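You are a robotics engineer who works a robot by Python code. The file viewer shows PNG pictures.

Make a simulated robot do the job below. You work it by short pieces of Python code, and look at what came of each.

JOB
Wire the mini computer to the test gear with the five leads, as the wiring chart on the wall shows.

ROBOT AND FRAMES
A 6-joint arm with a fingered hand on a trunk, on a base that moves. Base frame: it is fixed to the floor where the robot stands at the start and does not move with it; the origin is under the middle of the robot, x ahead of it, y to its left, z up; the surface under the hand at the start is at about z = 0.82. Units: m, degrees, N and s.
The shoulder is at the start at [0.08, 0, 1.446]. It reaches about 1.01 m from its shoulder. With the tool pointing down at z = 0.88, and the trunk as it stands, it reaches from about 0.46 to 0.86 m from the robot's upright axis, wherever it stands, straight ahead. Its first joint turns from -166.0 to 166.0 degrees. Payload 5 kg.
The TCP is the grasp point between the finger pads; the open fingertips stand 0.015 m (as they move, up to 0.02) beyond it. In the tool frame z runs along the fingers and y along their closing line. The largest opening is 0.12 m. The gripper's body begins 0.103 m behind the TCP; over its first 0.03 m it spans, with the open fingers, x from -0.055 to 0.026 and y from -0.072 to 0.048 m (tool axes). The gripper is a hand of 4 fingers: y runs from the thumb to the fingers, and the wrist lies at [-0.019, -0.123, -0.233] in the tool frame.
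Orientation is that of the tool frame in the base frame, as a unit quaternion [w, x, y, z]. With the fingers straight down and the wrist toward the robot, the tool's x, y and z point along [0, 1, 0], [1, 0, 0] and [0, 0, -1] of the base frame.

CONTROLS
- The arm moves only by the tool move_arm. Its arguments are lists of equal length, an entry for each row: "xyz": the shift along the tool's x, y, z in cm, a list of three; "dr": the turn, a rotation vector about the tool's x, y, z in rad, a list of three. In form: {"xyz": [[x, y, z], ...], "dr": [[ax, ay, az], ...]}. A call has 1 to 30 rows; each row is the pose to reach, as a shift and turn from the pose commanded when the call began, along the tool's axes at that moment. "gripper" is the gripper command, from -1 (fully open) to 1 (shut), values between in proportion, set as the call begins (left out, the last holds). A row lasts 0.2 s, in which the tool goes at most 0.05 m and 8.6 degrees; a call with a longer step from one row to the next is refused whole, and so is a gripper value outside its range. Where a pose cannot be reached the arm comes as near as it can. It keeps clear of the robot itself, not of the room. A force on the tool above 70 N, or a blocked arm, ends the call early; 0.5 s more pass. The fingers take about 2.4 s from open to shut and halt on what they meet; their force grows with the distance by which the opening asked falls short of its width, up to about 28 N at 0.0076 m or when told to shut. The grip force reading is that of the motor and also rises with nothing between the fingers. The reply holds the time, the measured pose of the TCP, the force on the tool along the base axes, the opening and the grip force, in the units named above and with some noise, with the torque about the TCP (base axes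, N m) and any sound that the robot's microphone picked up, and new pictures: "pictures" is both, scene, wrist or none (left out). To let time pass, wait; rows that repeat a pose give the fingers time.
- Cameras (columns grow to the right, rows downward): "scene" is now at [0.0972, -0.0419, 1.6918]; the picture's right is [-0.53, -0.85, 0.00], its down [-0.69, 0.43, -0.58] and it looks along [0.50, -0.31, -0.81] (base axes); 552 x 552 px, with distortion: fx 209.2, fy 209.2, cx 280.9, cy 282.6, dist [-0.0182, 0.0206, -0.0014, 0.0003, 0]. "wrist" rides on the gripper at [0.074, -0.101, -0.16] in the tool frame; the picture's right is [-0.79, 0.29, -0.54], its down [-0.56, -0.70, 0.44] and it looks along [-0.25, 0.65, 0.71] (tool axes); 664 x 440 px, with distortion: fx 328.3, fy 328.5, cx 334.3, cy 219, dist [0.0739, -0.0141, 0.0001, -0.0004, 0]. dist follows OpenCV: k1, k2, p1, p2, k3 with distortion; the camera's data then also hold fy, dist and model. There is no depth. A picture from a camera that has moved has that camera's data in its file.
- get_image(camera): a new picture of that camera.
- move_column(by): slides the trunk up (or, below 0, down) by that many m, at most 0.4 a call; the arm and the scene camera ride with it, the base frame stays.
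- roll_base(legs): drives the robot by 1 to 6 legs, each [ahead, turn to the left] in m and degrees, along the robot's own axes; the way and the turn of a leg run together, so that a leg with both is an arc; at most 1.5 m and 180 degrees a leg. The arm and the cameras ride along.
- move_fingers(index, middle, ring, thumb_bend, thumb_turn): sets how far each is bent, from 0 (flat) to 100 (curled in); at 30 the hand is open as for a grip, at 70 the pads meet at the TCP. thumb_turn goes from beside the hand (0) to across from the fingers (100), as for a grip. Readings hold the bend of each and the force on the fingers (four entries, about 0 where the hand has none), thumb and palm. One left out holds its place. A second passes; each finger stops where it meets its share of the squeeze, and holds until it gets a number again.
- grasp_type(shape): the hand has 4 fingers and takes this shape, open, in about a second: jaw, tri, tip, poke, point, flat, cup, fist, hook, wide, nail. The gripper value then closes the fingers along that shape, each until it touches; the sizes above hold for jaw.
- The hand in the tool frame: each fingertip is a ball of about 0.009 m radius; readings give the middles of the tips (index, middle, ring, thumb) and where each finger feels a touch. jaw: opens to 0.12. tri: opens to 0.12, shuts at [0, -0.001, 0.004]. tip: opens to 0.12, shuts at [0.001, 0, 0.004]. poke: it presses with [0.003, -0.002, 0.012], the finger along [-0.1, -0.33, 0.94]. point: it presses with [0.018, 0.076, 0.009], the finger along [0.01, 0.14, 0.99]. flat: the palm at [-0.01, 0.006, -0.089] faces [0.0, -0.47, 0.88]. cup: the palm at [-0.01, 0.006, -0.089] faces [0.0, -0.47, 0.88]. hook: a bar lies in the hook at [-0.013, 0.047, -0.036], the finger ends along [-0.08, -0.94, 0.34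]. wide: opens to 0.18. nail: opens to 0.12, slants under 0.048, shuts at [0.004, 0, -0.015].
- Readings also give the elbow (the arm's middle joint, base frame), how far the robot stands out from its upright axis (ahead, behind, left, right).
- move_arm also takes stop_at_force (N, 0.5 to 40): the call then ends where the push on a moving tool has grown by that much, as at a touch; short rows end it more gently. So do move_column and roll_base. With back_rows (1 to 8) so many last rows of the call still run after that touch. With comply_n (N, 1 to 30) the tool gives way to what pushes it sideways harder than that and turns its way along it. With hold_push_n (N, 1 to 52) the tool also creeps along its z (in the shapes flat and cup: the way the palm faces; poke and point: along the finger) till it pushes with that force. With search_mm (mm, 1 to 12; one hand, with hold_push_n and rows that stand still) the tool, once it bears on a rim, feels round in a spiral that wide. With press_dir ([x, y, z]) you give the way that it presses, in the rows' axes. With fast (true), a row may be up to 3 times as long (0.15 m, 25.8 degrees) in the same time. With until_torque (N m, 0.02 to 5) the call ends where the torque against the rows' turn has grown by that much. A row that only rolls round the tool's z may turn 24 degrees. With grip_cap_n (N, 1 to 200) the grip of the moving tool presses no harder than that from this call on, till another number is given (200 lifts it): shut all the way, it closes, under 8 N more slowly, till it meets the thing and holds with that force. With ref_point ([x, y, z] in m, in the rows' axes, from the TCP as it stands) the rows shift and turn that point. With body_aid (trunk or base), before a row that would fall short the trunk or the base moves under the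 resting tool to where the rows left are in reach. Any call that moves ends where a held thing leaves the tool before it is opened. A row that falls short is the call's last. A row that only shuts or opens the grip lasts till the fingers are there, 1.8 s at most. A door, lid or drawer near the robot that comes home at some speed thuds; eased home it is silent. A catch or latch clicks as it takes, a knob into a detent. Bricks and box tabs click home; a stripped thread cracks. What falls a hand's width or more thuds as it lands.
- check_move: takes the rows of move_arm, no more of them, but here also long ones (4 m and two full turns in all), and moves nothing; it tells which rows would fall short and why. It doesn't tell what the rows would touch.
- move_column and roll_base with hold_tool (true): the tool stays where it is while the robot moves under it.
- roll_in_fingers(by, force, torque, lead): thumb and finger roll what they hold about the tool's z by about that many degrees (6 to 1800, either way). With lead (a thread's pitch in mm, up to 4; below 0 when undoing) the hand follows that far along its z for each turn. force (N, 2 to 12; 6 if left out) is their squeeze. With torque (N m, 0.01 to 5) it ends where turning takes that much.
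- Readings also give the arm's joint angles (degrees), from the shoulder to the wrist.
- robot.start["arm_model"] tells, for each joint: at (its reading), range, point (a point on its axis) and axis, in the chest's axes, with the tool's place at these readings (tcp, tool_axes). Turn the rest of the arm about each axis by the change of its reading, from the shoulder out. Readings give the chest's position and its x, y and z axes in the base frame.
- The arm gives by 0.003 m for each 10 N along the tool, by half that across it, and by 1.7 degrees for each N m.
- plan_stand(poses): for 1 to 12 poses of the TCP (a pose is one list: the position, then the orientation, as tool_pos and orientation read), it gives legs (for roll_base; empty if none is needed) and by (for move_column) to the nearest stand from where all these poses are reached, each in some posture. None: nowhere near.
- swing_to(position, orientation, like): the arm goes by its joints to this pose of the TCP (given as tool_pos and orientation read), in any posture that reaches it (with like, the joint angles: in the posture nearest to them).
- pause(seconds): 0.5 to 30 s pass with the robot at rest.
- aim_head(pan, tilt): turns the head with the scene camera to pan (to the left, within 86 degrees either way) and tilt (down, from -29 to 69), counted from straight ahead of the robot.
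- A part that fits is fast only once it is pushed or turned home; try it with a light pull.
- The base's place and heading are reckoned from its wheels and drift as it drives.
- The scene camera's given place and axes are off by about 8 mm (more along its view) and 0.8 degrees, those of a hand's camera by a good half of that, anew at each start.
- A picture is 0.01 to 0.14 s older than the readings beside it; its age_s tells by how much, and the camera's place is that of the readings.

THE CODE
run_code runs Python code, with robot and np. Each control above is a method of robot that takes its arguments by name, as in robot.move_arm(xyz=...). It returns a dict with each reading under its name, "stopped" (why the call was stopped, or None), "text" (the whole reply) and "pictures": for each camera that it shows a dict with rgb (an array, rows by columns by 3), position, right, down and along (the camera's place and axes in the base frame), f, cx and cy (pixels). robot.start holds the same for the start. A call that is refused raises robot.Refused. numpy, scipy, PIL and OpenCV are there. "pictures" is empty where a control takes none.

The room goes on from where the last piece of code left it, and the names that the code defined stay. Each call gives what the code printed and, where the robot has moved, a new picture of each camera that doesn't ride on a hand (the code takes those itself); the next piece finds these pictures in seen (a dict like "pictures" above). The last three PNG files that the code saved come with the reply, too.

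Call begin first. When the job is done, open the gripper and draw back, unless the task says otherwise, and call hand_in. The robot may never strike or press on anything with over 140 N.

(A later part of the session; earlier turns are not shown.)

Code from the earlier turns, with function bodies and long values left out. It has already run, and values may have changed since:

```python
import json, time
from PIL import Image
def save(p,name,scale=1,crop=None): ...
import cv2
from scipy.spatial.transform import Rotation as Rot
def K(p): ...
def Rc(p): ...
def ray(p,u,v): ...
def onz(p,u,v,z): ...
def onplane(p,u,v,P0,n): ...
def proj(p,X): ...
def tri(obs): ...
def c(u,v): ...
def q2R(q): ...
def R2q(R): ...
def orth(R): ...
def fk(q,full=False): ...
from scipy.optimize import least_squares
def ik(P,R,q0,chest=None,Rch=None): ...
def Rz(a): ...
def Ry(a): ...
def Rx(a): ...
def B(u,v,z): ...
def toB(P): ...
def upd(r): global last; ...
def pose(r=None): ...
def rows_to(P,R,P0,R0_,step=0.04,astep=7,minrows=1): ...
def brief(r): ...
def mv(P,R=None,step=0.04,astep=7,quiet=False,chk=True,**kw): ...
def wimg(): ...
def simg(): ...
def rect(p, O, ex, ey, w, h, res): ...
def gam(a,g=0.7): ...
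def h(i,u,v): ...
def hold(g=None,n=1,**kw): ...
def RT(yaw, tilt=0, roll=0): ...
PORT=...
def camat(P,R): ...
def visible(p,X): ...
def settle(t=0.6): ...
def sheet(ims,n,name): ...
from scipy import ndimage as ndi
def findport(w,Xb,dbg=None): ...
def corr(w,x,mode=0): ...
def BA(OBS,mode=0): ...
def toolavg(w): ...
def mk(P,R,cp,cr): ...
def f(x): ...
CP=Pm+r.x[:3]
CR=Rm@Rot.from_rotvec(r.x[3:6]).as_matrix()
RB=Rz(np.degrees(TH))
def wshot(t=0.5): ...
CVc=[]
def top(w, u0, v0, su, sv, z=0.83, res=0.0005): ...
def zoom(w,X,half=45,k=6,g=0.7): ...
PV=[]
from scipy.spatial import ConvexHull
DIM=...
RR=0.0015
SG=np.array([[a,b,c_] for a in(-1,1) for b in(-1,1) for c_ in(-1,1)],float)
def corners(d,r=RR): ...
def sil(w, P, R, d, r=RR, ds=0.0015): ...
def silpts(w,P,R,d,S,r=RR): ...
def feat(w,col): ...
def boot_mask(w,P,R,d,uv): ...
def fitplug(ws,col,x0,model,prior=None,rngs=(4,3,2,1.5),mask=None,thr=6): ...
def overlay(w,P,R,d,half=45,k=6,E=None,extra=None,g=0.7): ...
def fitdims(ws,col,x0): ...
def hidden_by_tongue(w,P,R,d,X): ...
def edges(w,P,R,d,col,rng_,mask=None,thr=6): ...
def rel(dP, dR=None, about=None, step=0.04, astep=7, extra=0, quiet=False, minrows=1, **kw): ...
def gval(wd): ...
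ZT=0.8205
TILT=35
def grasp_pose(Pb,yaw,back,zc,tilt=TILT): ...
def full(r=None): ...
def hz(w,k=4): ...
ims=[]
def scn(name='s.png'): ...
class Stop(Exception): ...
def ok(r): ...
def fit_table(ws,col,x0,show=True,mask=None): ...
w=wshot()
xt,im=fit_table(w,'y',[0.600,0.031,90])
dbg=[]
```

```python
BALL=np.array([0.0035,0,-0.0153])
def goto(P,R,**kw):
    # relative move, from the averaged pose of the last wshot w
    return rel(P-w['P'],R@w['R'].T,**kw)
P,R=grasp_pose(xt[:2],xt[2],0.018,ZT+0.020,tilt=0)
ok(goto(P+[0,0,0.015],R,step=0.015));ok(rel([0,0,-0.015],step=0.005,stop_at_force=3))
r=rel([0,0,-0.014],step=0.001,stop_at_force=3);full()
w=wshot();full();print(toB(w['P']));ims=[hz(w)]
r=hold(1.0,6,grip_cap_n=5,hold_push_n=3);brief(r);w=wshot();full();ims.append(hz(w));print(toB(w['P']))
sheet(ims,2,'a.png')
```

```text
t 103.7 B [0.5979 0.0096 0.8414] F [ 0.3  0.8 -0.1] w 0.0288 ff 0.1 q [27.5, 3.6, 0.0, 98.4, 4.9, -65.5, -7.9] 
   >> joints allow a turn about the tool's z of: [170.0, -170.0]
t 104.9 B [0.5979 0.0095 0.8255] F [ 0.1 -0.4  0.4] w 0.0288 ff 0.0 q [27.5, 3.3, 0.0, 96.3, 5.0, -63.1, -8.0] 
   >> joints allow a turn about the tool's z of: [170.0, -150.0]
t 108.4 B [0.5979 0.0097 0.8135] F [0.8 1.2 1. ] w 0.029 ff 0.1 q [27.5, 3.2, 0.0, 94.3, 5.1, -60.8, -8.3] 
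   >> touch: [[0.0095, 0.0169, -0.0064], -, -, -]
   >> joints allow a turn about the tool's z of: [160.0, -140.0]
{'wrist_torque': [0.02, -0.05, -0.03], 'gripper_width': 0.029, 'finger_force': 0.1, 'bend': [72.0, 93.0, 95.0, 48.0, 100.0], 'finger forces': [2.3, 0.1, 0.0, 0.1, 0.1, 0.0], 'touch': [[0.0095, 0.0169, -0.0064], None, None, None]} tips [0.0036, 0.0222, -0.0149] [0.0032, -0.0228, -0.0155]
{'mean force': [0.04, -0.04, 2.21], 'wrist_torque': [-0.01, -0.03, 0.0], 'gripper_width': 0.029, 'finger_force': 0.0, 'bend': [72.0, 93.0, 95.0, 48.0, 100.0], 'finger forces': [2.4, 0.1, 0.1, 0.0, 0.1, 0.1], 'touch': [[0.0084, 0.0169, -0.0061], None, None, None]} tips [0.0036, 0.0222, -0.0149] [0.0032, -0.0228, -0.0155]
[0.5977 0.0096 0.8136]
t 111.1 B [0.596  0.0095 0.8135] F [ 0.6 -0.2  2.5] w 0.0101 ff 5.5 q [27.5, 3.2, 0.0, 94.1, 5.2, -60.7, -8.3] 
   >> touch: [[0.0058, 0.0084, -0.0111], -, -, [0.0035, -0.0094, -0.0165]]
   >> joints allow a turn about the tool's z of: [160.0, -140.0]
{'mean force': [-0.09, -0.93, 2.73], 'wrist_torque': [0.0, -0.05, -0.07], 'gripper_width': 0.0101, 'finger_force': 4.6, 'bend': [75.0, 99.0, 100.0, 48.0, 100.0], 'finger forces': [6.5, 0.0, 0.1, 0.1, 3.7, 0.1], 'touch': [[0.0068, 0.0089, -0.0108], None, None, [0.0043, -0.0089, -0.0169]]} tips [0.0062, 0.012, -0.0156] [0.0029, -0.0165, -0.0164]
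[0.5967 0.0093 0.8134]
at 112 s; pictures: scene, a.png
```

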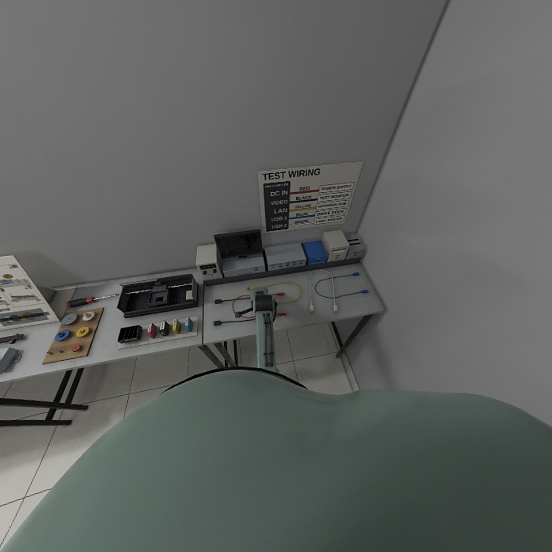

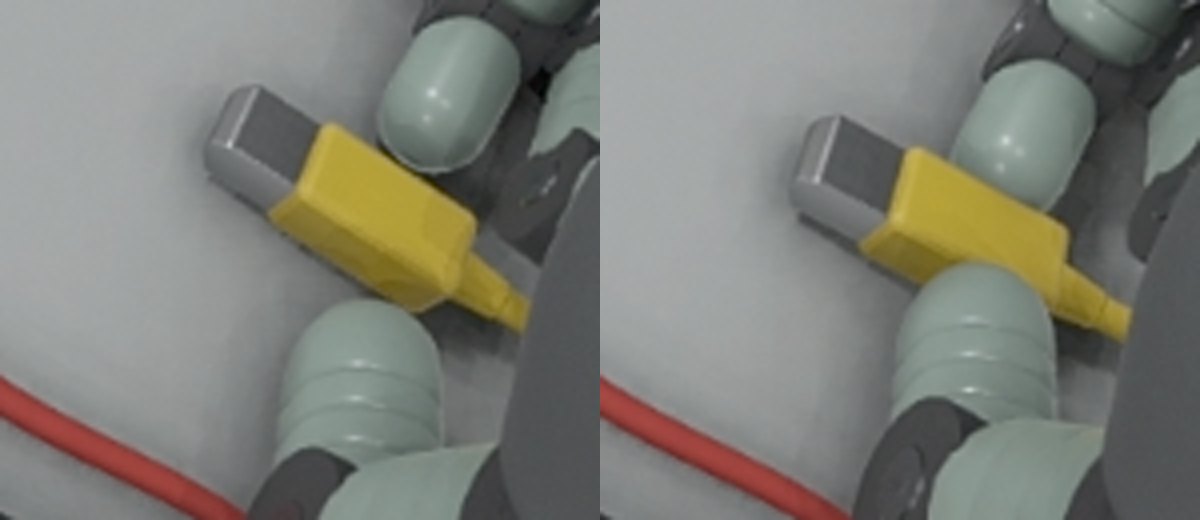

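```python
ims=[]
ok(rel([0,0,0.010],step=0.004));w=wshot();full();ims.append(hz(w))
for f_ in (10,16):
    r=ok(hold(1.0,4,grip_cap_n=f_));w=wshot();full();ims.append(hz(w))
w=wshot(4);full();ims.append(hz(w))
sheet(ims,2,'a.png')
```

```text
t 112.5 B [0.597  0.0107 0.821 ] F [-0.1 -0.3  0.1] w 0.0098 ff 4.6 q [27.4, 3.2, 0.0, 95.6, 5.0, -62.3, -8.1] 
   >> touch: [[0.0044, 0.0051, -0.0151], -, -, [0.0035, -0.0087, -0.0172]]
   >> joints allow a turn about the tool's z of: [170.0, -140.0]
{'mean force': [0.07, -0.24, -0.44], 'wrist_torque': [0.0, 0.03, 0.01], 'gripper_width': 0.0098, 'finger_force': 4.9, 'bend': [74.0, 99.0, 100.0, 48.0, 100.0], 'finger forces': [3.4, 0.0, 0.0, 0.1, 3.4, 0.0], 'touch': [[0.0049, 0.0051, -0.0142], None, None, [0.0039, -0.0091, -0.0169]]} tips [0.0062, 0.012, -0.0156] [0.0029, -0.0165, -0.0164]
{'mean force': [0.1, 0.12, -0.34], 'wrist_torque': [0.05, 0.01, -0.02], 'gripper_width': 0.0075, 'finger_force': 9.8, 'bend': [74.0, 100.0, 100.0, 48.0, 100.0], 'finger forces': [9.1, 0.0, 0.0, 0.0, 9.1, 0.0], 'touch': [[0.0031, 0.0052, -0.0128], None, None, [0.0024, -0.0095, -0.0163]]} tips [0.0048, 0.0102, -0.0144] [0.0032, -0.0172, -0.0163]
{'mean force': [-0.1, -0.07, -0.16], 'wrist_torque': [0.0, 0.02, 0.01], 'gripper_width': 0.0075, 'finger_force': 16.0, 'bend': [74.0, 100.0, 100.0, 48.0, 100.0], 'finger forces': [14.7, 0.0, 0.0, 0.0, 14.7, 0.0], 'touch': [[0.0027, 0.0048, -0.0119], None, None, [0.0037, -0.009, -0.0161]]} tips [0.0048, 0.0102, -0.0144] [0.0028, -0.016, -0.0165]
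{'mean force': [0.04, -0.07, -0.09], 'wrist_torque': [-0.01, 0.01, 0.0], 'gripper_width': 0.0069, 'finger_force': 15.4, 'bend': [75.0, 100.0, 100.0, 48.0, 100.0], 'finger forces': [14.7, 0.0, 0.0, 0.0, 14.6, 0.0], 'touch': [[0.0072, 0.0053, -0.013], None, None, [0.004, -0.0089, -0.0163]]} tips [0.0081, 0.0109, -0.0154] [0.0028, -0.016, -0.0165]
at 120 s; pictures: scene, a.png
```

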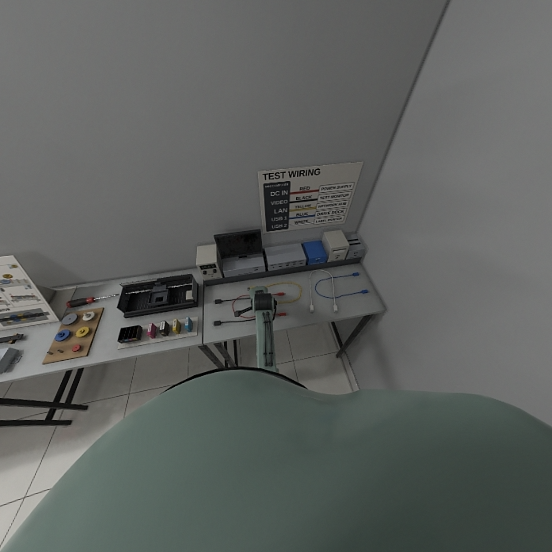

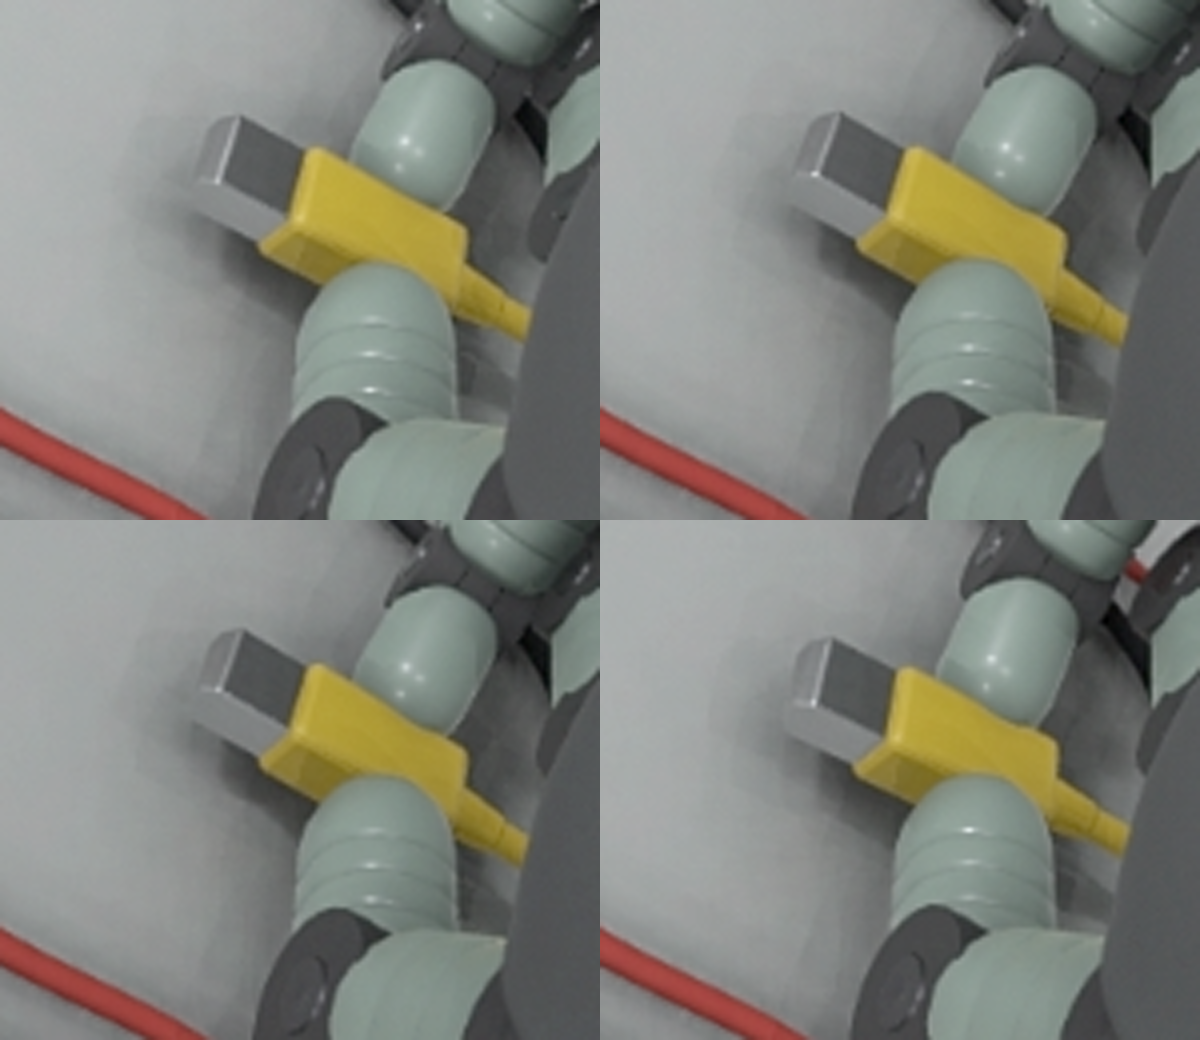

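```python
C0=mk(np.zeros(3),np.eye(3),CP,CR)
FLIP=np.diag([1.,-1,-1])   # plug axes in tool axes for a straight grip
def handmask(w,d):
    m=np.zeros((440,664),'u1');t=w['tips'][3]
    a=w['rgb'].astype(int)
    uv=proj(C0,[t,t+[0,-0.022,-0.012]]);rad=0.0098/np.linalg.norm(t-CP)*328+2.5
    cv2.line(m,tuple(uv[0].round().astype(int)),tuple(uv[1].round().astype(int)),1,int(2*rad))
    t=w['tips'][0];uv=proj(C0,t+[0,-0.006,-0.002])[0]
    cv2.circle(m,tuple(uv.round().astype(int)),11,1,-1)
    return m
def inhand(w,col,x0=None,back=0.018,tipw=1.0,pitch0=0,rngs=(6,4,3,2,1.5)):
    d=DIM[col];c_=dict(C0,rgb=w['rgb']);ti,tt=w['tips'][0],w['tips'][3];mid=(ti+tt)/2;e=(ti-tt)/np.linalg.norm(ti-tt)
    def model(x,i=0):
        # x: grip point on the axis (tool), yaw, pitch (nose up), roll, way from there to the front face
        R=FLIP@Rot.from_euler('ZYX',[x[3],-x[4],x[5]]).as_matrix()
        return x[:3]+R[:,0]*back,R,d
    if x0 is None: x0=np.r_[mid+[0,0,0.003],np.arcsin(e[0]),pitch0,np.arcsin(e[2])*0.5]
    def prior(x):
        P,R,_=model(x)
        return np.r_[(mid-P)@R[:,1]/0.0005*tipw,(e@R[:,0])/0.07,(e@R[:,2])/0.1,(x[4]-pitch0)/0.3]
    m=handmask(w,d)
    x,sd,q,E=fitplug([c_],col,x0,model,prior,rngs=rngs,mask=m)
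    P,R,_=model(x);tip=P+R[:,0]*d['l']
    print('in hand',(x[:3]*1000).round(1),'ypr',np.degrees(x[3:]).round(1),'sd',(sd[:3]*1000).round(1),np.degrees(sd[3:]).round(1),q,'tip',(tip*1000).round(1))
    return dict(x=x,P=P,R=R,tip=tip,im=overlay(c_,P,R,d,half=50,k=6,E=E[0]),col=col)
ims=[]
ok(hold(1.0,4,grip_cap_n=8));w=wshot();full();ih=inhand(w,'y');ims.append(ih['im'])
ok(rel([0,0,0.03],step=0.008));w=wshot();full();ih=inhand(w,'y',ih['x']);ims.append(ih['im'])
ok(rel([0,0,0.035],step=0.008));w=wshot();full();ih=inhand(w,'y',ih['x']);ims.append(ih['im'])
w=wshot(3);full();ih=inhand(w,'y',ih['x']);ims.append(ih['im'])
sheet(ims,2,'a.png');save(w,'b.png',2)
```

```text
{'mean force': [-0.06, 0.06, -0.47], 'wrist_torque': [-0.04, 0.04, -0.02], 'gripper_width': 0.0071, 'finger_force': 8.3, 'bend': [75.0, 100.0, 100.0, 48.0, 100.0], 'finger forces': [9.1, 0.1, 0.0, 0.0, 9.0, 0.1], 'touch': [[0.004, 0.0039, -0.0128], None, None, [0.0038, -0.0101, -0.0145]]} tips [0.005, 0.0107, -0.015] [0.0047, -0.018, -0.0162]
in hand [  4.  -4. -13.] ypr [1.6 3.2 4.5] sd [0.6 0.5 0.7] [3.2 4.4 5.5] (15, 0.07) tip [ 35.4  -4.9 -14.8]
t 122.6 B [0.5972 0.0103 0.8511] F [ 0.2 -1.1 -0.2] w 0.0071 ff 8.0 q [27.5, 3.6, 0.0, 100.2, 4.8, -67.2, -7.6] 
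   >> touch: [[0.004, 0.0046, -0.013], -, -, [0.0039, -0.0102, -0.0152]]
   >> joints allow a turn about the tool's z of: [120.0, -170.0]
{'mean force': [0.23, -0.29, 0.18], 'wrist_torque': [-0.01, 0.0, -0.02], 'gripper_width': 0.0071, 'finger_force': 7.9, 'bend': [75.0, 100.0, 100.0, 48.0, 100.0], 'finger forces': [8.7, 0.1, 0.0, 0.0, 8.6, 0.0], 'touch': [[0.004, 0.0045, -0.0126], None, None, [0.0036, -0.0098, -0.0159]]} tips [0.005, 0.0107, -0.015] [0.004, -0.018, -0.0154]
in hand [  3.6  -3.9 -12.9] ypr [2.7 2.3 3.3] sd [0.6 0.5 0.7] [3.2 4.6 5.1] (15, 0.05) tip [ 35.1  -5.4 -14.2]
t 124.5 B [0.5968 0.0088 0.8854] F [-0.2 -0.5  0.7] w 0.0077 ff 8.1 q [27.6, 4.4, 0.0, 105.1, 4.7, -72.9, -7.2] 
   >> touch: [[0.0028, 0.003, -0.0129], -, -, [0.0029, -0.0098, -0.0169]]
   >> joints allow a turn about the tool's z of: [100.0, -110.0]
{'mean force': [-0.01, -0.42, -0.49], 'wrist_torque': [0.01, -0.01, 0.01], 'gripper_width': 0.0077, 'finger_force': 7.8, 'bend': [75.0, 100.0, 100.0, 48.0, 100.0], 'finger forces': [8.4, 0.0, 0.1, 0.0, 8.4, 0.0], 'touch': [[0.0027, 0.0041, -0.0125], None, None, [0.0024, -0.0102, -0.0157]]} tips [0.005, 0.0107, -0.015] [0.0029, -0.0184, -0.0161]
in hand [  3.4  -4.1 -13.3] ypr [5.2 5.5 4.2] sd [0.6 0.5 0.7] [3.2 4.7 5.5] (15, 0.11) tip [ 34.7  -6.9 -16.3]
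{'mean force': [0.08, -0.2, -0.16], 'wrist_torque': [0.03, 0.01, 0.0], 'gripper_width': 0.0077, 'finger_force': 7.9, 'bend': [75.0, 100.0, 100.0, 48.0, 100.0], 'finger forces': [8.5, 0.0, 0.1, 0.0, 8.4, 0.0], 'touch': [[0.0034, 0.0043, -0.0124], None, None, [0.0036, -0.01, -0.0156]]} tips [0.005, 0.0107, -0.015] [0.0029, -0.0184, -0.0161]
in hand [  3.4  -4.1 -13.3] ypr [5.7 6.2 4.4] sd [0.7 0.5 0.8] [3.4 4.8 5.6] (15, 0.08) tip [ 34.6  -7.2 -16.7]
at 128 s; pictures: scene, a.png, b.png
```

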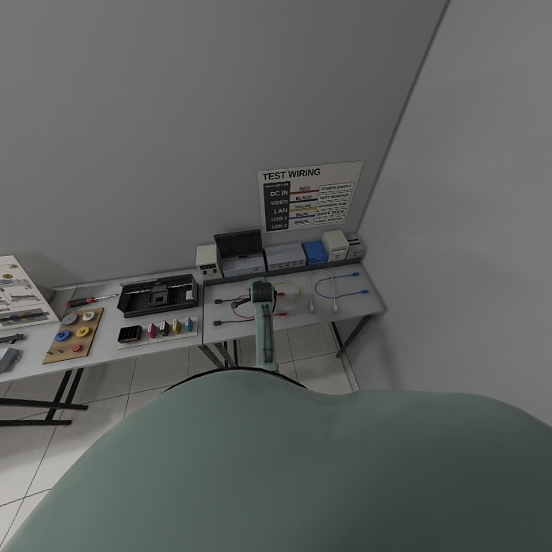

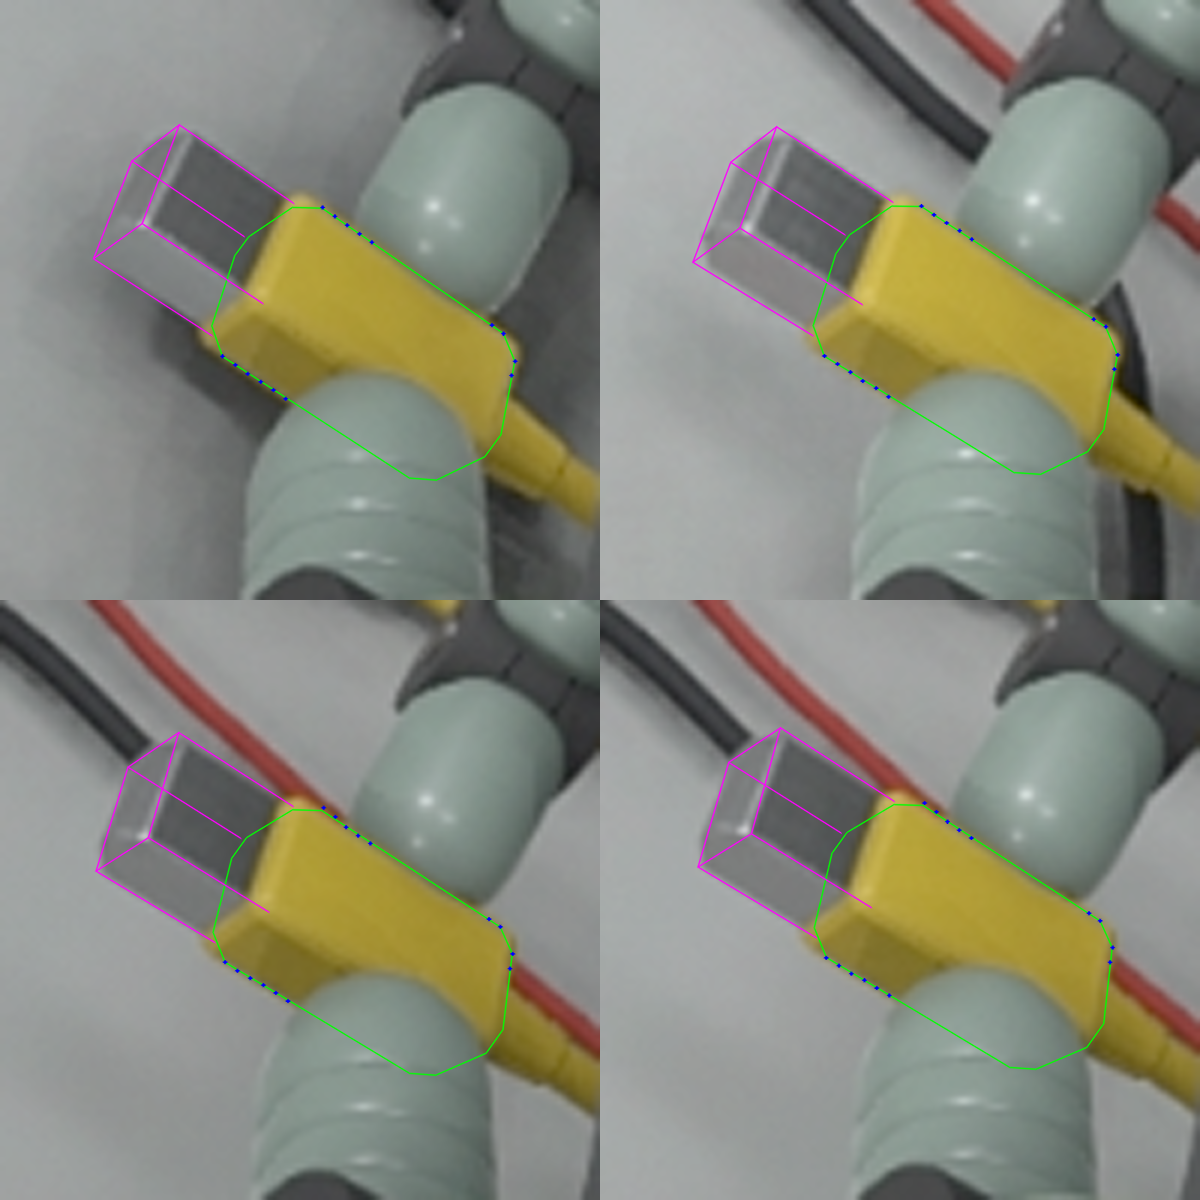

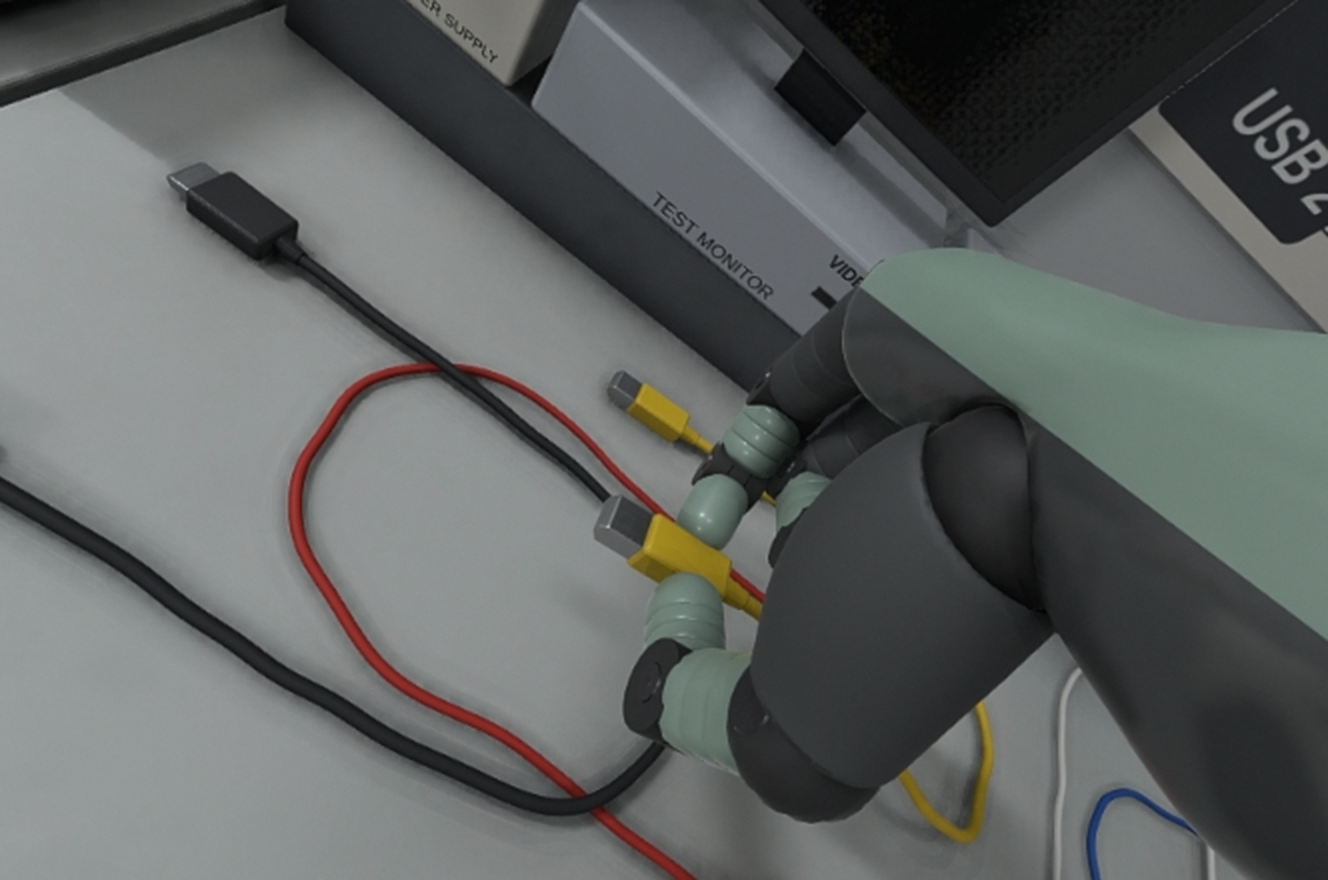

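```python
for k,cf in dict(y=.002,k=.0012,r=.0015,b=.0012,w=.0012).items(): DIM[k]['c']=cf
def raybox(o,X,lo,hi):
    e=X-o;t1=(lo-o)/e;t2=(hi-o)/e;tn=np.minimum(t1,t2).max(1);tf=np.maximum(t1,t2).min(1)
    return (tn<tf)&(tn<0.999)
def segs(o,d,col):
    # o: camera in plug axes. list of (name,fA,fB,r,hint,ftype,sigma); fA,fB functions of dims
    out=[];sy=np.sign(o[1]) or 1;sz=np.sign(o[2]) or 1
    C=corners(d);z=C-o;zz=z.mean(0);zz/=np.linalg.norm(zz);a=np.cross(zz,[.3,.5,.8]);a/=np.linalg.norm(a);b=np.cross(zz,a)
    hl=ConvexHull(np.c_[z@a,z@b]/(z@zz)[:,None]).vertices;hs=set()
    for i,j in zip(hl,np.roll(hl,-1)):
        hs.add((min(i,j),max(i,j)))
        out.append(('s%d%d'%(min(i,j),max(i,j)),lambda d,i=i:corners(d)[i],lambda d,j=j:corners(d)[j],RR,(C[i]+C[j])/2-C.mean(0),'col',0.12))
    for i in range(8):
        for j in range(i):
            if np.abs(SG[i]-SG[j]).sum()==2 and (j,i) not in hs:
                nn=(SG[i]+SG[j])/2
                if all((o-C[i])[k]*nn[k]>0.02 for k in range(3) if nn[k]):
                    out.append(('c%d%d'%(j,i),lambda d,i=i,nn=nn:corners(d)[i]+nn*RR*.707,lambda d,j=j,nn=nn:corners(d)[j]+nn*RR*.707,0,nn,'lum',0.8))
    if col!='r':
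        V=lambda x,y,z:(lambda d:np.array([x(d),y*d['w']/2,z*d['h']/2]))
        x0=lambda d:0;x1=lambda d:0.0012;x2=lambda d:d['l']-d['c']-0.0005
        if o[0]>0.005:
            out.append(('jt',V(x0,-.8,sz),V(x0,.8,sz),0,np.array([1.,0,0]),'col',0.25))
            if abs(o[1])>0.03: out.append(('js',V(x0,sy,-.7),V(x0,sy,.7),0,np.array([1.,0,0]),'col',0.25))
        out.append(('t1',V(x1,-sy,sz),V(x2,-sy,sz),0,np.array([0,-sy,sz]),'lum',0.4))
        out.append(('t2',V(x1,sy,-sz),V(x2,sy,-sz),0,np.array([0,sy,-sz]),'lum',0.4))
        x3=lambda d:d['l']-d['c']
        out.append(('tf',V(x3,-.75,sz),V(x3,.75,sz),0,np.array([1.,0,0]),'lum',0.8))
    return out
def segpts(w,P,R,d,sg,t):
    A,Bq=sg[1](d),sg[2](d);Xl=A+(Bq-A)*t[:,None];X=Xl@R.T+P;e=R@(Bq-A);e=e/np.linalg.norm(e)
    n=np.cross(e,X-w['position']);n/=np.linalg.norm(n,axis=1)[:,None];n*=np.sign(n.mean(0)@(R@sg[4]))
    X=X+n*sg[3];m=len(t);u=proj(w,np.r_[X,X+e*0.0005,X+n*0.0005]);uv=u[:m];t2=u[m:2*m]-uv
    n2=np.c_[t2[:,1],-t2[:,0]];n2/=np.linalg.norm(n2,axis=1)[:,None];n2*=np.sign(((u[2*m:]-uv)*n2).sum(1))[:,None]
    return uv,n2,X
def edges2(w,P,R,d,col,rg,mask=None,only_col=False):
    o=R.T@(w['position']-P);F=feat(w,col);Lm=w['rgb'].astype(float).mean(2);out=[]
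    for sg in segs(o,d,col):
        if only_col and sg[5]!='col': continue
        ln=np.linalg.norm(np.diff(proj(w,np.array([sg[1](d),sg[2](d)])@R.T+P),axis=0))
        if ln<2.5: continue
        m=int(ln/1.3)+1;t=(np.arange(m)+.5)/m
        uv,n,X=segpts(w,P,R,d,sg,t);Xl=(X-P)@R
        ok_=(uv[:,0]>4)&(uv[:,0]<659)&(uv[:,1]>4)&(uv[:,1]<435)
        if sg[0][0] in 'sc':
            ok_&=~boot_mask(w,P,R,d,uv) if (sg[0][0]=='s' or o[0]<-d['L']) else True
            ok_&=~raybox(o,Xl,np.array([0.0003,-d['w']/2-.0007,-d['h']/2-.0007]),np.array([d['l'],d['w']/2+.0007,d['h']/2+.0007]))
        if sg[0][0]=='t':
            ok_&=~raybox(o,Xl+(Xl-o)*1.0,np.array([-d['L'],-d['W']/2-.0005,-d['H']/2-.0005]),np.array([0.0005,d['W']/2+.0005,d['H']/2+.0005]))
        if mask is not None: ok_&=mask[np.clip(uv[:,1].round().astype(int),0,439),np.clip(uv[:,0].round().astype(int),0,663)]==0
        if ok_.sum()<2: continue
        t,uv,n=t[ok_],uv[ok_],n[ok_]
        r_=rg if sg[5]=='col' else min(rg,1.6)
        ts=np.arange(-r_-1,r_+1.01,0.2);pts=uv[:,None]+n[:,None]*ts[None,:,None]
        v=ndi.map_coordinates(F if sg[5]=='col' else Lm,[pts[...,1],pts[...,0]],order=3,mode='nearest')
        g=-ndi.gaussian_filter1d(v,3,axis=1,order=1,mode='nearest')/0.2
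        if sg[5]!='col' or col=='w':
            gm=g[:,5:-5].mean(0);g=g*np.sign(gm[np.abs(gm).argmax()])
        g2=g[:,5:-5];k=g2.argmax(1);gm=g2.max(1)
        ok_=(gm>(5 if sg[5]=='col' and col!='w' else 3.5))&(k>0)&(k<g2.shape[1]-1)
        if ok_.sum()<2: continue
        i=np.arange(len(k));a,b,c_=g[i,k+4],g[i,k+5],g[i,k+6];tt=ts[k+5]+0.2*np.clip(.5*(a-c_)/(a-2*b+c_-1e-9),-1,1)
        sig=np.sqrt(0.12**2+(1.5/np.maximum(gm,1))**2)*(1 if sg[5]=='col' else 1.6)
        out.append((sg,t[ok_],(uv+n*tt[:,None])[ok_],sig[ok_]))
    return out
def eres(w,P,R,d,E):
    o=[]
    for sg,t,m,sig in E:
        uv,n,_=segpts(w,P,R,d,sg,t);r_=((uv-m)*n).sum(1);wt=1/sig**2
        off=(r_*wt).sum()/(wt.sum()+1/sg[6]**2)
        o+=[(r_-off)/sig,[off/sg[6]]]
    return np.concatenate(o) if o else np.zeros(0)
def fit2(ws,col,x0,model,prior=None,rngs=(5,3,2,1.6,1.6),mask=None):
    x=np.array(x0,float)
    for it,rg in enumerate(rngs):
        E=[edges2(w,*model(x,i),col,rg,mask,only_col=rg>2.5) for i,w in enumerate(ws)]
        def f(x): return np.concatenate([eres(w,*model(x,i),E[i]) for i,w in enumerate(ws)]+([prior(x)] if prior else []))
        r=least_squares(f,x,loss='soft_l1',f_scale=1.5,x_scale='jac',max_nfev=12);x=r.x
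    cov=np.linalg.pinv(r.jac.T@r.jac)
    return x,cov,(len(r.fun),round(float(np.sqrt(np.mean(r.fun**2))),2)),E
def ov2(w,P,R,d,E=None,**kw):
    return overlay(w,P,R,d,E=None if not E else (None,np.concatenate([e[2] for e in E])),**kw)
def fitdims2(ws,col,x0,keys='LWHlwh'):
    d0=DIM[col];nk=len(keys);v0=np.array([d0[k] for k in keys])
    def model(x,i): return B(*x[:3])+x[4+nk+3*i:7+nk+3*i],RB@Rz(np.degrees(x[3])),dict(d0,**dict(zip(keys,x[4:4+nk])))
    x,cov,q,E=fit2(ws,col,np.r_[x0[:3],np.radians(x0[3]),v0,np.zeros(3*len(ws))],model,lambda x:np.r_[x[4+nk:]/0.0005,(x[4:4+nk]-v0)/0.0015,(x[2]-x[6]/2-ZT)/0.0004],rngs=(3,2,1.6))
    print(col,x[:4],dict(zip(keys,(x[4:4+nk]*1000).round(2))),(np.sqrt(np.diag(cov))[4:4+nk]*1000).round(2),q)
    return x,dict(zip(keys,x[4:4+nk])),[ov2(w,*model(x,i),E=E[i],half=45,k=5) for i,w in enumerate(ws)]
t0=time.time()
YV=[PV[0],PV[1],CVc[16],CVc[12],CVc[7],CVc[0]]
x,dd,ims=fitdims2(YV,'y',[0.7091,0.0322,0.8261,90.2]);sheet(ims,3,'a.png');print(time.time()-t0)
DIM['y'].update(dd)
for v in YV:
    model=lambda x,i=0:(B(*x[:3]),RB@Rot.from_euler('ZYX',[x[3],-x[4],x[5]]).as_matrix(),DIM['y'])
    x1,cov,q,E=fit2([v],'y',np.r_[x[:4],0,0],model,lambda y:np.r_[(y[:3]-x[:3])/0.001],rngs=(2,1.6))
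    print(((x1[:3]-x[:3])*1000).round(1),np.degrees(x1[3:]).round(1),np.degrees(np.sqrt(np.diag(cov))[3:]).round(1),q)
```

```text
y [0.7091 0.0324 0.8261 1.5792] {'L': np.float64(27.43), 'W': np.float64(13.06), 'H': np.float64(11.57), 'l': np.float64(13.04), 'w': np.float64(10.52), 'h': np.float64(8.94)} [0.09 0.09 0.19 0.26 0.38 0.65] (808, 0.74)
13.178370714187622
[-0.2  0.9  0.3] [90.7  0.2  1.2] [0.3 0.8 1.1] (142, 0.62)
[-0.8 -0.5 -0.1] [90.2 -0.2  4.4] [0.4 0.6 2.9] (111, 0.38)
[0.8 0.3 0.2] [90.4  1.  -1.1] [0.7 4.4 1.4] (105, 0.46)
[-0.3 -0.6  0.6] [90.2 -2.4 -2.5] [0.2 0.9 0.9] (181, 0.46)
[ 0.3 -0.6  0.3] [89.8 -1.9 -2.3] [0.4 1.3 0.7] (159, 1.15)
[-0.2  0.  -0.1] [89.6 -1.   1.2] [0.7 0.6 1.1] (107, 0.77)
at 128 s; pictures: a.png
```

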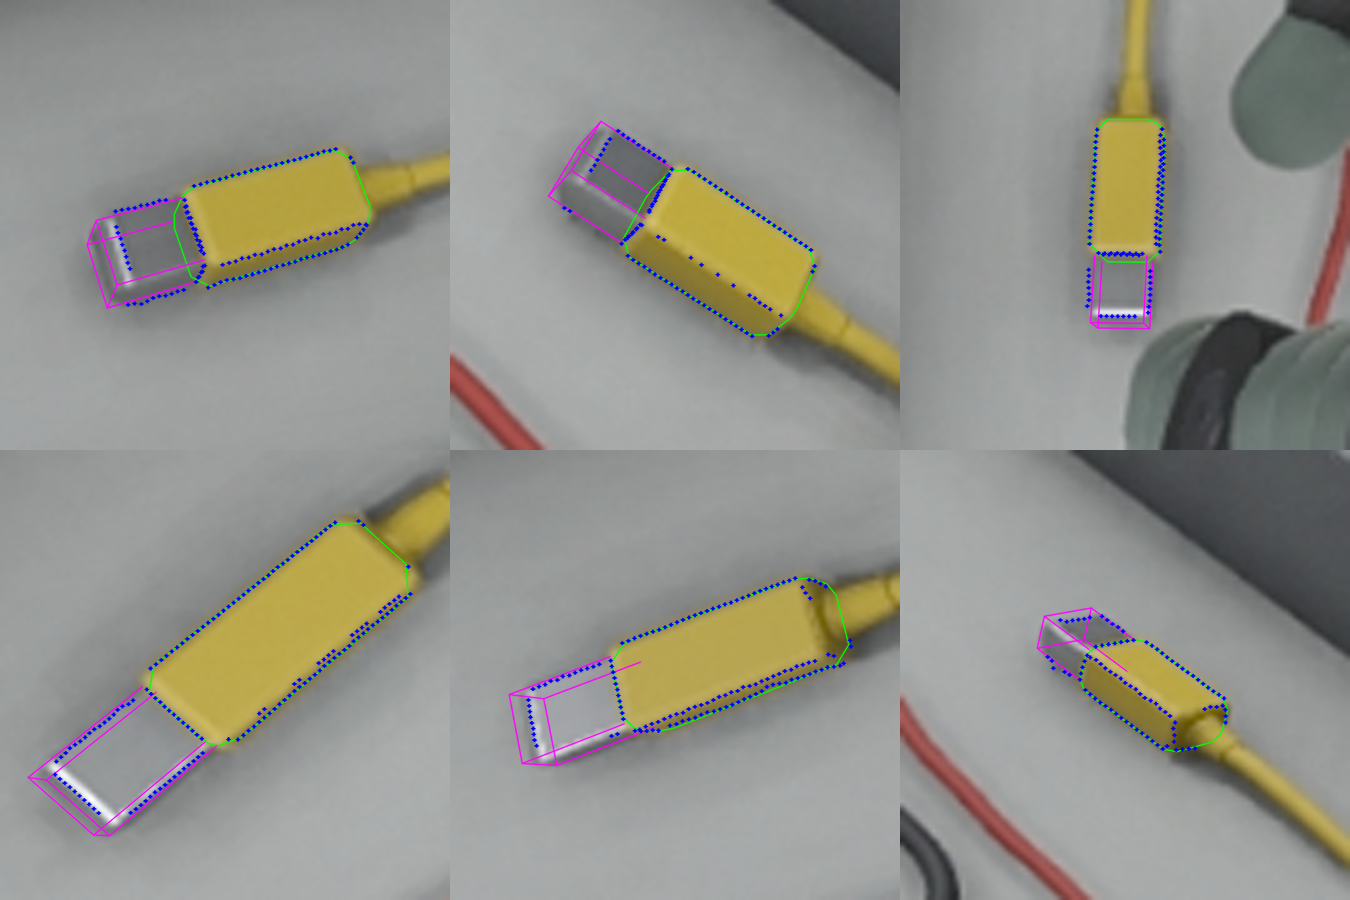

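```python
def inhand(w,col,x0=None,back=0.018,pitch0=None,rngs=(6,4,3,2,1.6,1.6),quiet=False):
    d=DIM[col];c_=dict(C0,rgb=w['rgb']);ti,tt=w['tips'][0],w['tips'][3];mid=(ti+tt)/2;e=(ti-tt)/np.linalg.norm(ti-tt)
    if pitch0 is None: pitch0=-np.radians(TILT) if x0 is None else x0[4]
    def model(x,i=0):
        R=FLIP@Rot.from_euler('YZX',[-x[4],x[3],x[5]]).as_matrix()
        return x[:3]+R[:,0]*back,R,d
    if x0 is None: x0=np.r_[mid+[0,0,0.003],np.arcsin(e[0])*.7,pitch0,np.arcsin(e[2])*0.5]
    def prior(x):
        P,R,_=model(x)
        return np.r_[(mid-P)@R[:,1]/0.0005,(e@R[:,0])/0.08,(e@R[:,2])/0.1,(x[4]-pitch0)/0.3]
    m=handmask(w,d)
    x,cov,q,E=fit2([c_],col,x0,model,prior,rngs=rngs,mask=m)
    P,R,_=model(x);tip=P+R[:,0]*d['l'];sd=np.sqrt(np.diag(cov))
    if not quiet: print('in hand',(x[:3]*1000).round(1),'ypr',np.degrees(x[3:]).round(1),'sd',(sd[:3]*1000).round(1),np.degrees(sd[3:]).round(1),q,'tip',(tip*1000).round(1))
    return dict(x=x,P=P,R=R,tip=tip,im=ov2(c_,P,R,d,half=50,k=6,E=E[0]),col=col)
ih=inhand(w,'y',ih['x']);ims=[ih['im']]
ok(rel([0,0,-0.062],step=0.012));r=rel([0,0,-0.012],step=0.002,stop_at_force=2);w=wshot();print(toB(w['P']));ih=inhand(w,'y',ih['x']);ims.append(ih['im'])
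ok(rel([0,0,0.0015]));hold(gval(0.026),3);ok(rel([0,0,0.03],step=0.01))
TILT=20
ok(mv(B(0.60,-0.012,0.855),RT(90,TILT)))
w=wshot()
def fit_table(ws,col,x0,mask=None,rngs=(7,4,3,2,1.6)):
    d=DIM[col]
    if not isinstance(ws,list): ws=[ws]
    def model(x,i): return B(x[0],x[1],x[4]),RB@Rz(np.degrees(x[2]))@Ry(-np.degrees(x[3]))@Rx(np.degrees(x[5])),d
    z0=ZT+d['H']/2
    x,cov,q,E=fit2(ws,col,[x0[0],x0[1],np.radians(x0[2]),0,z0,0],model,lambda x:np.r_[x[3]/0.01,(x[4]-z0)/0.0002,x[5]/0.01],rngs=rngs,mask=mask)
    print('table fit',col,x[:2],round(np.degrees(x[2]),1),'pitch',round(np.degrees(x[3]),1),q)
    return np.array([x[0],x[1],np.degrees(x[2])]),ov2(ws[0],*model(x,0),E=E[0],half=50,k=6)
ZT=0.8203
xt,im=fit_table(w,'y',[0.594,0.031,94],mask=handmask(w,None));ims.append(im)
sheet(ims,2,'a.png')
```

```text
in hand [  4.2  -4.7 -13.8] ypr [ 0.8 -0.3  4.2] sd [0.4 0.5 0.8] [0.4 0.5 1. ] (116, 1.08) tip [ 35.2  -5.1 -13.6]
t 129.7 B [0.5985 0.0096 0.8249] F [-0.7 -0.1  0.7] w 0.0077 ff 8.0 q [27.5, 3.3, 0.0, 95.9, 5.0, -62.7, -8.1] 
   >> touch: [[0.0034, 0.0038, -0.0129], -, -, [0.0035, -0.0104, -0.0159]]
   >> joints allow a turn about the tool's z of: [170.0, -150.0]
t 132.0 B [0.5978 0.0103 0.8144] F [-0.6  0.2  1.1] w 0.008 ff 8.1 q [27.5, 3.1, 0.0, 94.3, 5.1, -61.0, -8.3] STOP:stopped in row 7: the force on the tool changed by as much as was asked; the commanded pose now lies on the row's line, as far along as the tool got
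   >> touch: [[0.0027, 0.0043, -0.0138], -, -, [0.0037, -0.0101, -0.0162]]
   >> joints allow a turn about the tool's z of: [160.0, -140.0]
   >> stopped in row 7: the force on the tool changed by as much as was asked; the commanded pose now lies on the row's line, as far along as the tool got
[0.5977 0.01   0.8142]
in hand [  4.4  -4.8 -14.3] ypr [ 1.9 -1.5  2. ] sd [0.3 0.4 0.6] [0.4 0.5 1.1] (111, 0.74) tip [ 35.4  -5.9 -13.5]
t 132.9 B [0.5957 0.0089 0.8139] F [ 0.8 -0.3 -0.3] w 0.008 ff 7.8 q [27.5, 3.1, 0.0, 94.5, 5.1, -61.1, -8.3] 
   >> touch: [[0.0026, 0.0045, -0.0128], -, -, [0.0028, -0.0095, -0.016]]
   >> joints allow a turn about the tool's z of: [160.0, -140.0]
t 136.1 B [0.5961 0.008  0.8453] F [-0.6  0.6  0.2] w 0.0262 ff 0.1 q [27.5, 3.4, 0.0, 99.2, 4.9, -66.0, -7.8] 
   >> joints allow a turn about the tool's z of: [130.0, -170.0]
t 137.1 B [ 0.6011 -0.011   0.8547] F [-0.7  0.1  0.1] w 0.0262 ff 0.0 q [40.5, 6.4, 0.0, 93.4, 29.2, -69.5, -14.9] 
   >> joints allow a turn about the tool's z of: [120.0, -110.0]
table fit y [0.5927 0.0311] 92.8 pitch -1.4 (126, 0.76)
at 138 s; pictures: scene, a.png
```

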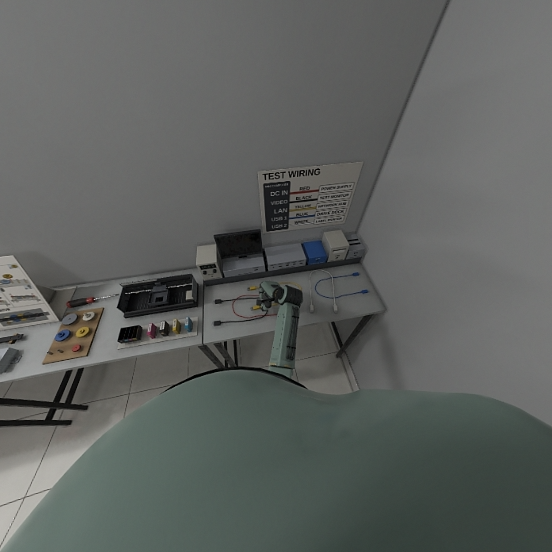

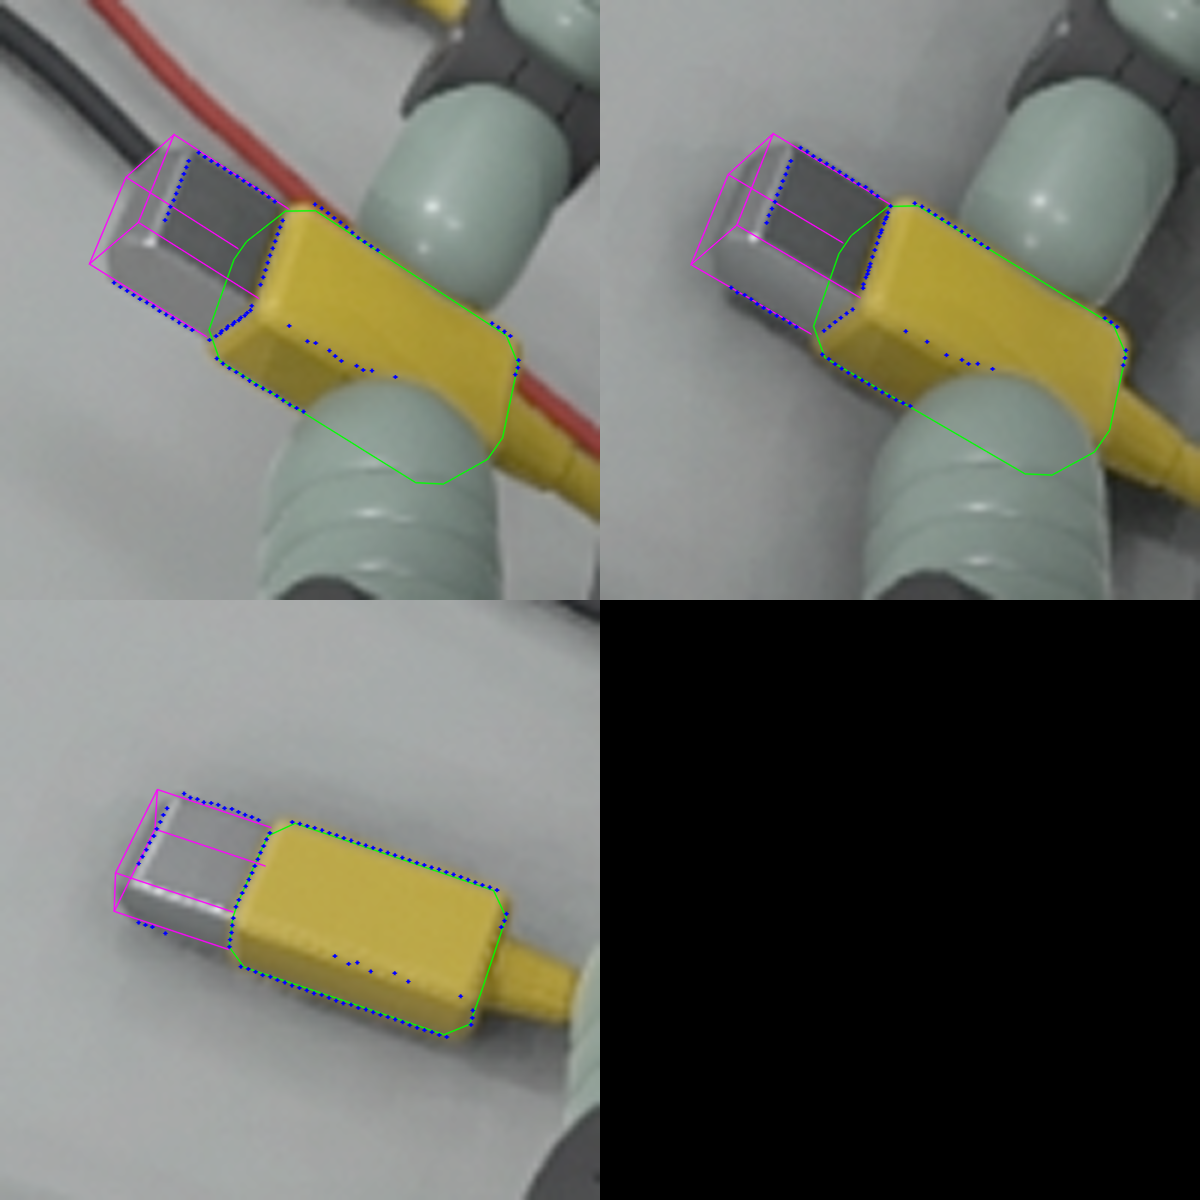

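```python
def wshot(t=0.5):
    r=settle(t);w=wimg();w['P'],w['R']=pose(r)
    P,R,_,_=toolavg(w)
    c_=mk(P,R,CP,CR);c_.update(rgb=w['rgb'],P=P,R=R,tips=np.array(r['fingertips']),raw=w,touch=r.get('touch'));return c_
YOFF=0.0005
def inhand(w,col,x0=None,back=0.018,pitch0=None,rngs=(6,4,3,2,1.6,1.6),quiet=False):
    d=DIM[col];c_=dict(C0,rgb=w['rgb']);ti,tt=w['tips'][0],w['tips'][3];mid=(ti+tt)/2;e=(ti-tt)/np.linalg.norm(ti-tt)
    mid=mid+[0,YOFF,0]
    if w.get('touch') and w['touch'][0] and w['touch'][3]:
        m2=(np.array(w['touch'][0])+w['touch'][3])/2
        if abs(m2[1]-mid[1])<0.0015: mid[1]=(mid[1]+m2[1])/2
    if pitch0 is None: pitch0=-np.radians(TILT) if x0 is None else x0[4]
    def model(x,i=0):
        R=FLIP@Rot.from_euler('YZX',[-x[4],x[3],x[5]]).as_matrix()
        P=x[:3]+R[:,0]*back
        return CP+(P-CP)*(1+x[6]),R,d
    if x0 is None: x0=np.r_[mid+[0,0,0.003],np.arcsin(e[0])*.7,pitch0,np.arcsin(e[2])*0.5,0]
    def prior(x):
        _,R,_=model(x)
        return np.r_[(mid-x[:3])@R[:,1]/0.0003,(e@R[:,0])/0.08,(e@R[:,2])/0.1,(x[4]-pitch0)/0.3,x[6]/0.03]
    m=handmask(w,d)
    x,cov,q,E=fit2([c_],col,x0,model,prior,rngs=rngs,mask=m)
    P,R,_=model(x);im=ov2(c_,P,R,d,half=50,k=6,E=E[0]);P=x[:3]+R[:,0]*back;tip=P+R[:,0]*d['l'];sd=np.sqrt(np.diag(cov))
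    Rw=RB.T@w['R']@R;ypr=Rot.from_matrix(Rw).as_euler('ZYX',degrees=True)*[1,-1,1]
    if not quiet: print('in hand',(x[:3]*1000).round(1),'ypr',np.degrees(x[3:6]).round(1),'sc',x[6].round(3),'sd',np.degrees(sd[3:6]).round(1),q,'| world mid',toB(w['P']+w['R']@x[:3]),'tip',toB(w['P']+w['R']@tip),'ypr',ypr.round(1))
    return dict(x=x,P=P,R=R,tip=tip,im=im,col=col,back=back)
def descend_grip(xt,col,back=0.018,tilt=None,roll=0,force=8):
    global w
    tilt=TILT if tilt is None else tilt
    P,R=grasp_pose(xt[:2],xt[2],back,ZT+0.016,tilt=tilt)
    ok(goto(P+[0,0,0.014],R,step=0.015,quiet=True));ok(rel([0,0,-0.014],step=0.005,stop_at_force=3,quiet=True))
    r=rel([0,0,-0.011],step=0.001,stop_at_force=2.5,quiet=True)
    w=wshot();full();print('ball at',toB(w['P']+w['R']@BALL));ims=[hz(w)[:,:520]]
    r=hold(1.0,6,grip_cap_n=5);w=wshot();full()
    return ims
descend_grip(xt,'y')
ih=inhand(w,'y');ims=[ih['im']]
ok(hold(1.0,3,grip_cap_n=8));w=wshot();ih=inhand(w,'y',ih['x']);ims.append(ih['im']);full()
sheet(ims,2,'a.png')
```

```text
{'mean force': [0.25, -0.06, 0.8], 'wrist_torque': [0.01, 0.02, 0.03], 'gripper_width': 0.0263, 'finger_force': 0.1, 'bend': [71.0, 93.0, 95.0, 48.0, 100.0], 'finger forces': [0.1, 0.0, 0.0, 0.0, 0.5, 0.1], 'touch': [None, None, None, [-0.0031, -0.0177, -0.007]]} tips [0.0044, 0.0214, -0.0152] [0.0031, -0.0229, -0.0155]
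ball at [0.593  0.0153 0.83  ]
{'mean force': [0.01, -0.33, 0.41], 'wrist_torque': [-0.02, 0.02, -0.01], 'gripper_width': 0.0085, 'finger_force': 2.7, 'bend': [74.0, 98.0, 99.0, 48.0, 100.0], 'finger forces': [2.5, 0.0, 0.0, 0.1, 2.8, 0.0], 'touch': [[0.0051, 0.0055, -0.0142], None, None, [0.0031, -0.0097, -0.0146]]} tips [0.0053, 0.0119, -0.0145] [0.003, -0.0179, -0.0174]
in hand [  1.2  -2.6 -13. ] ypr [  4.  -22.5   6.7] sc -0.002 sd [0.3 0.5 3.1] (95, 0.61) | world mid [0.5905 0.0138 0.8269] tip [0.587  0.0446 0.8255] ypr [96.5 -2.4  6.7]
in hand [  1.2  -2.8 -13.2] ypr [  3.8 -22.4   6.4] sc -0.003 sd [0.3 0.5 2.7] (87, 0.52) | world mid [0.5904 0.0137 0.8271] tip [0.587  0.0446 0.8258] ypr [96.3 -2.4  6.4]
{'mean force': [-0.03, -0.07, -0.01], 'wrist_torque': [0.01, -0.03, 0.01], 'gripper_width': 0.009, 'finger_force': 3.6, 'bend': [74.0, 98.0, 99.0, 48.0, 100.0], 'finger forces': [3.3, 0.0, 0.0, 0.0, 3.6, 0.0], 'touch': [[0.0035, 0.0049, -0.0146], None, None, [0.003, -0.0089, -0.0156]]} tips [0.0048, 0.0113, -0.0156] [0.003, -0.0179, -0.0174]
at 147 s; pictures: scene, a.png
```

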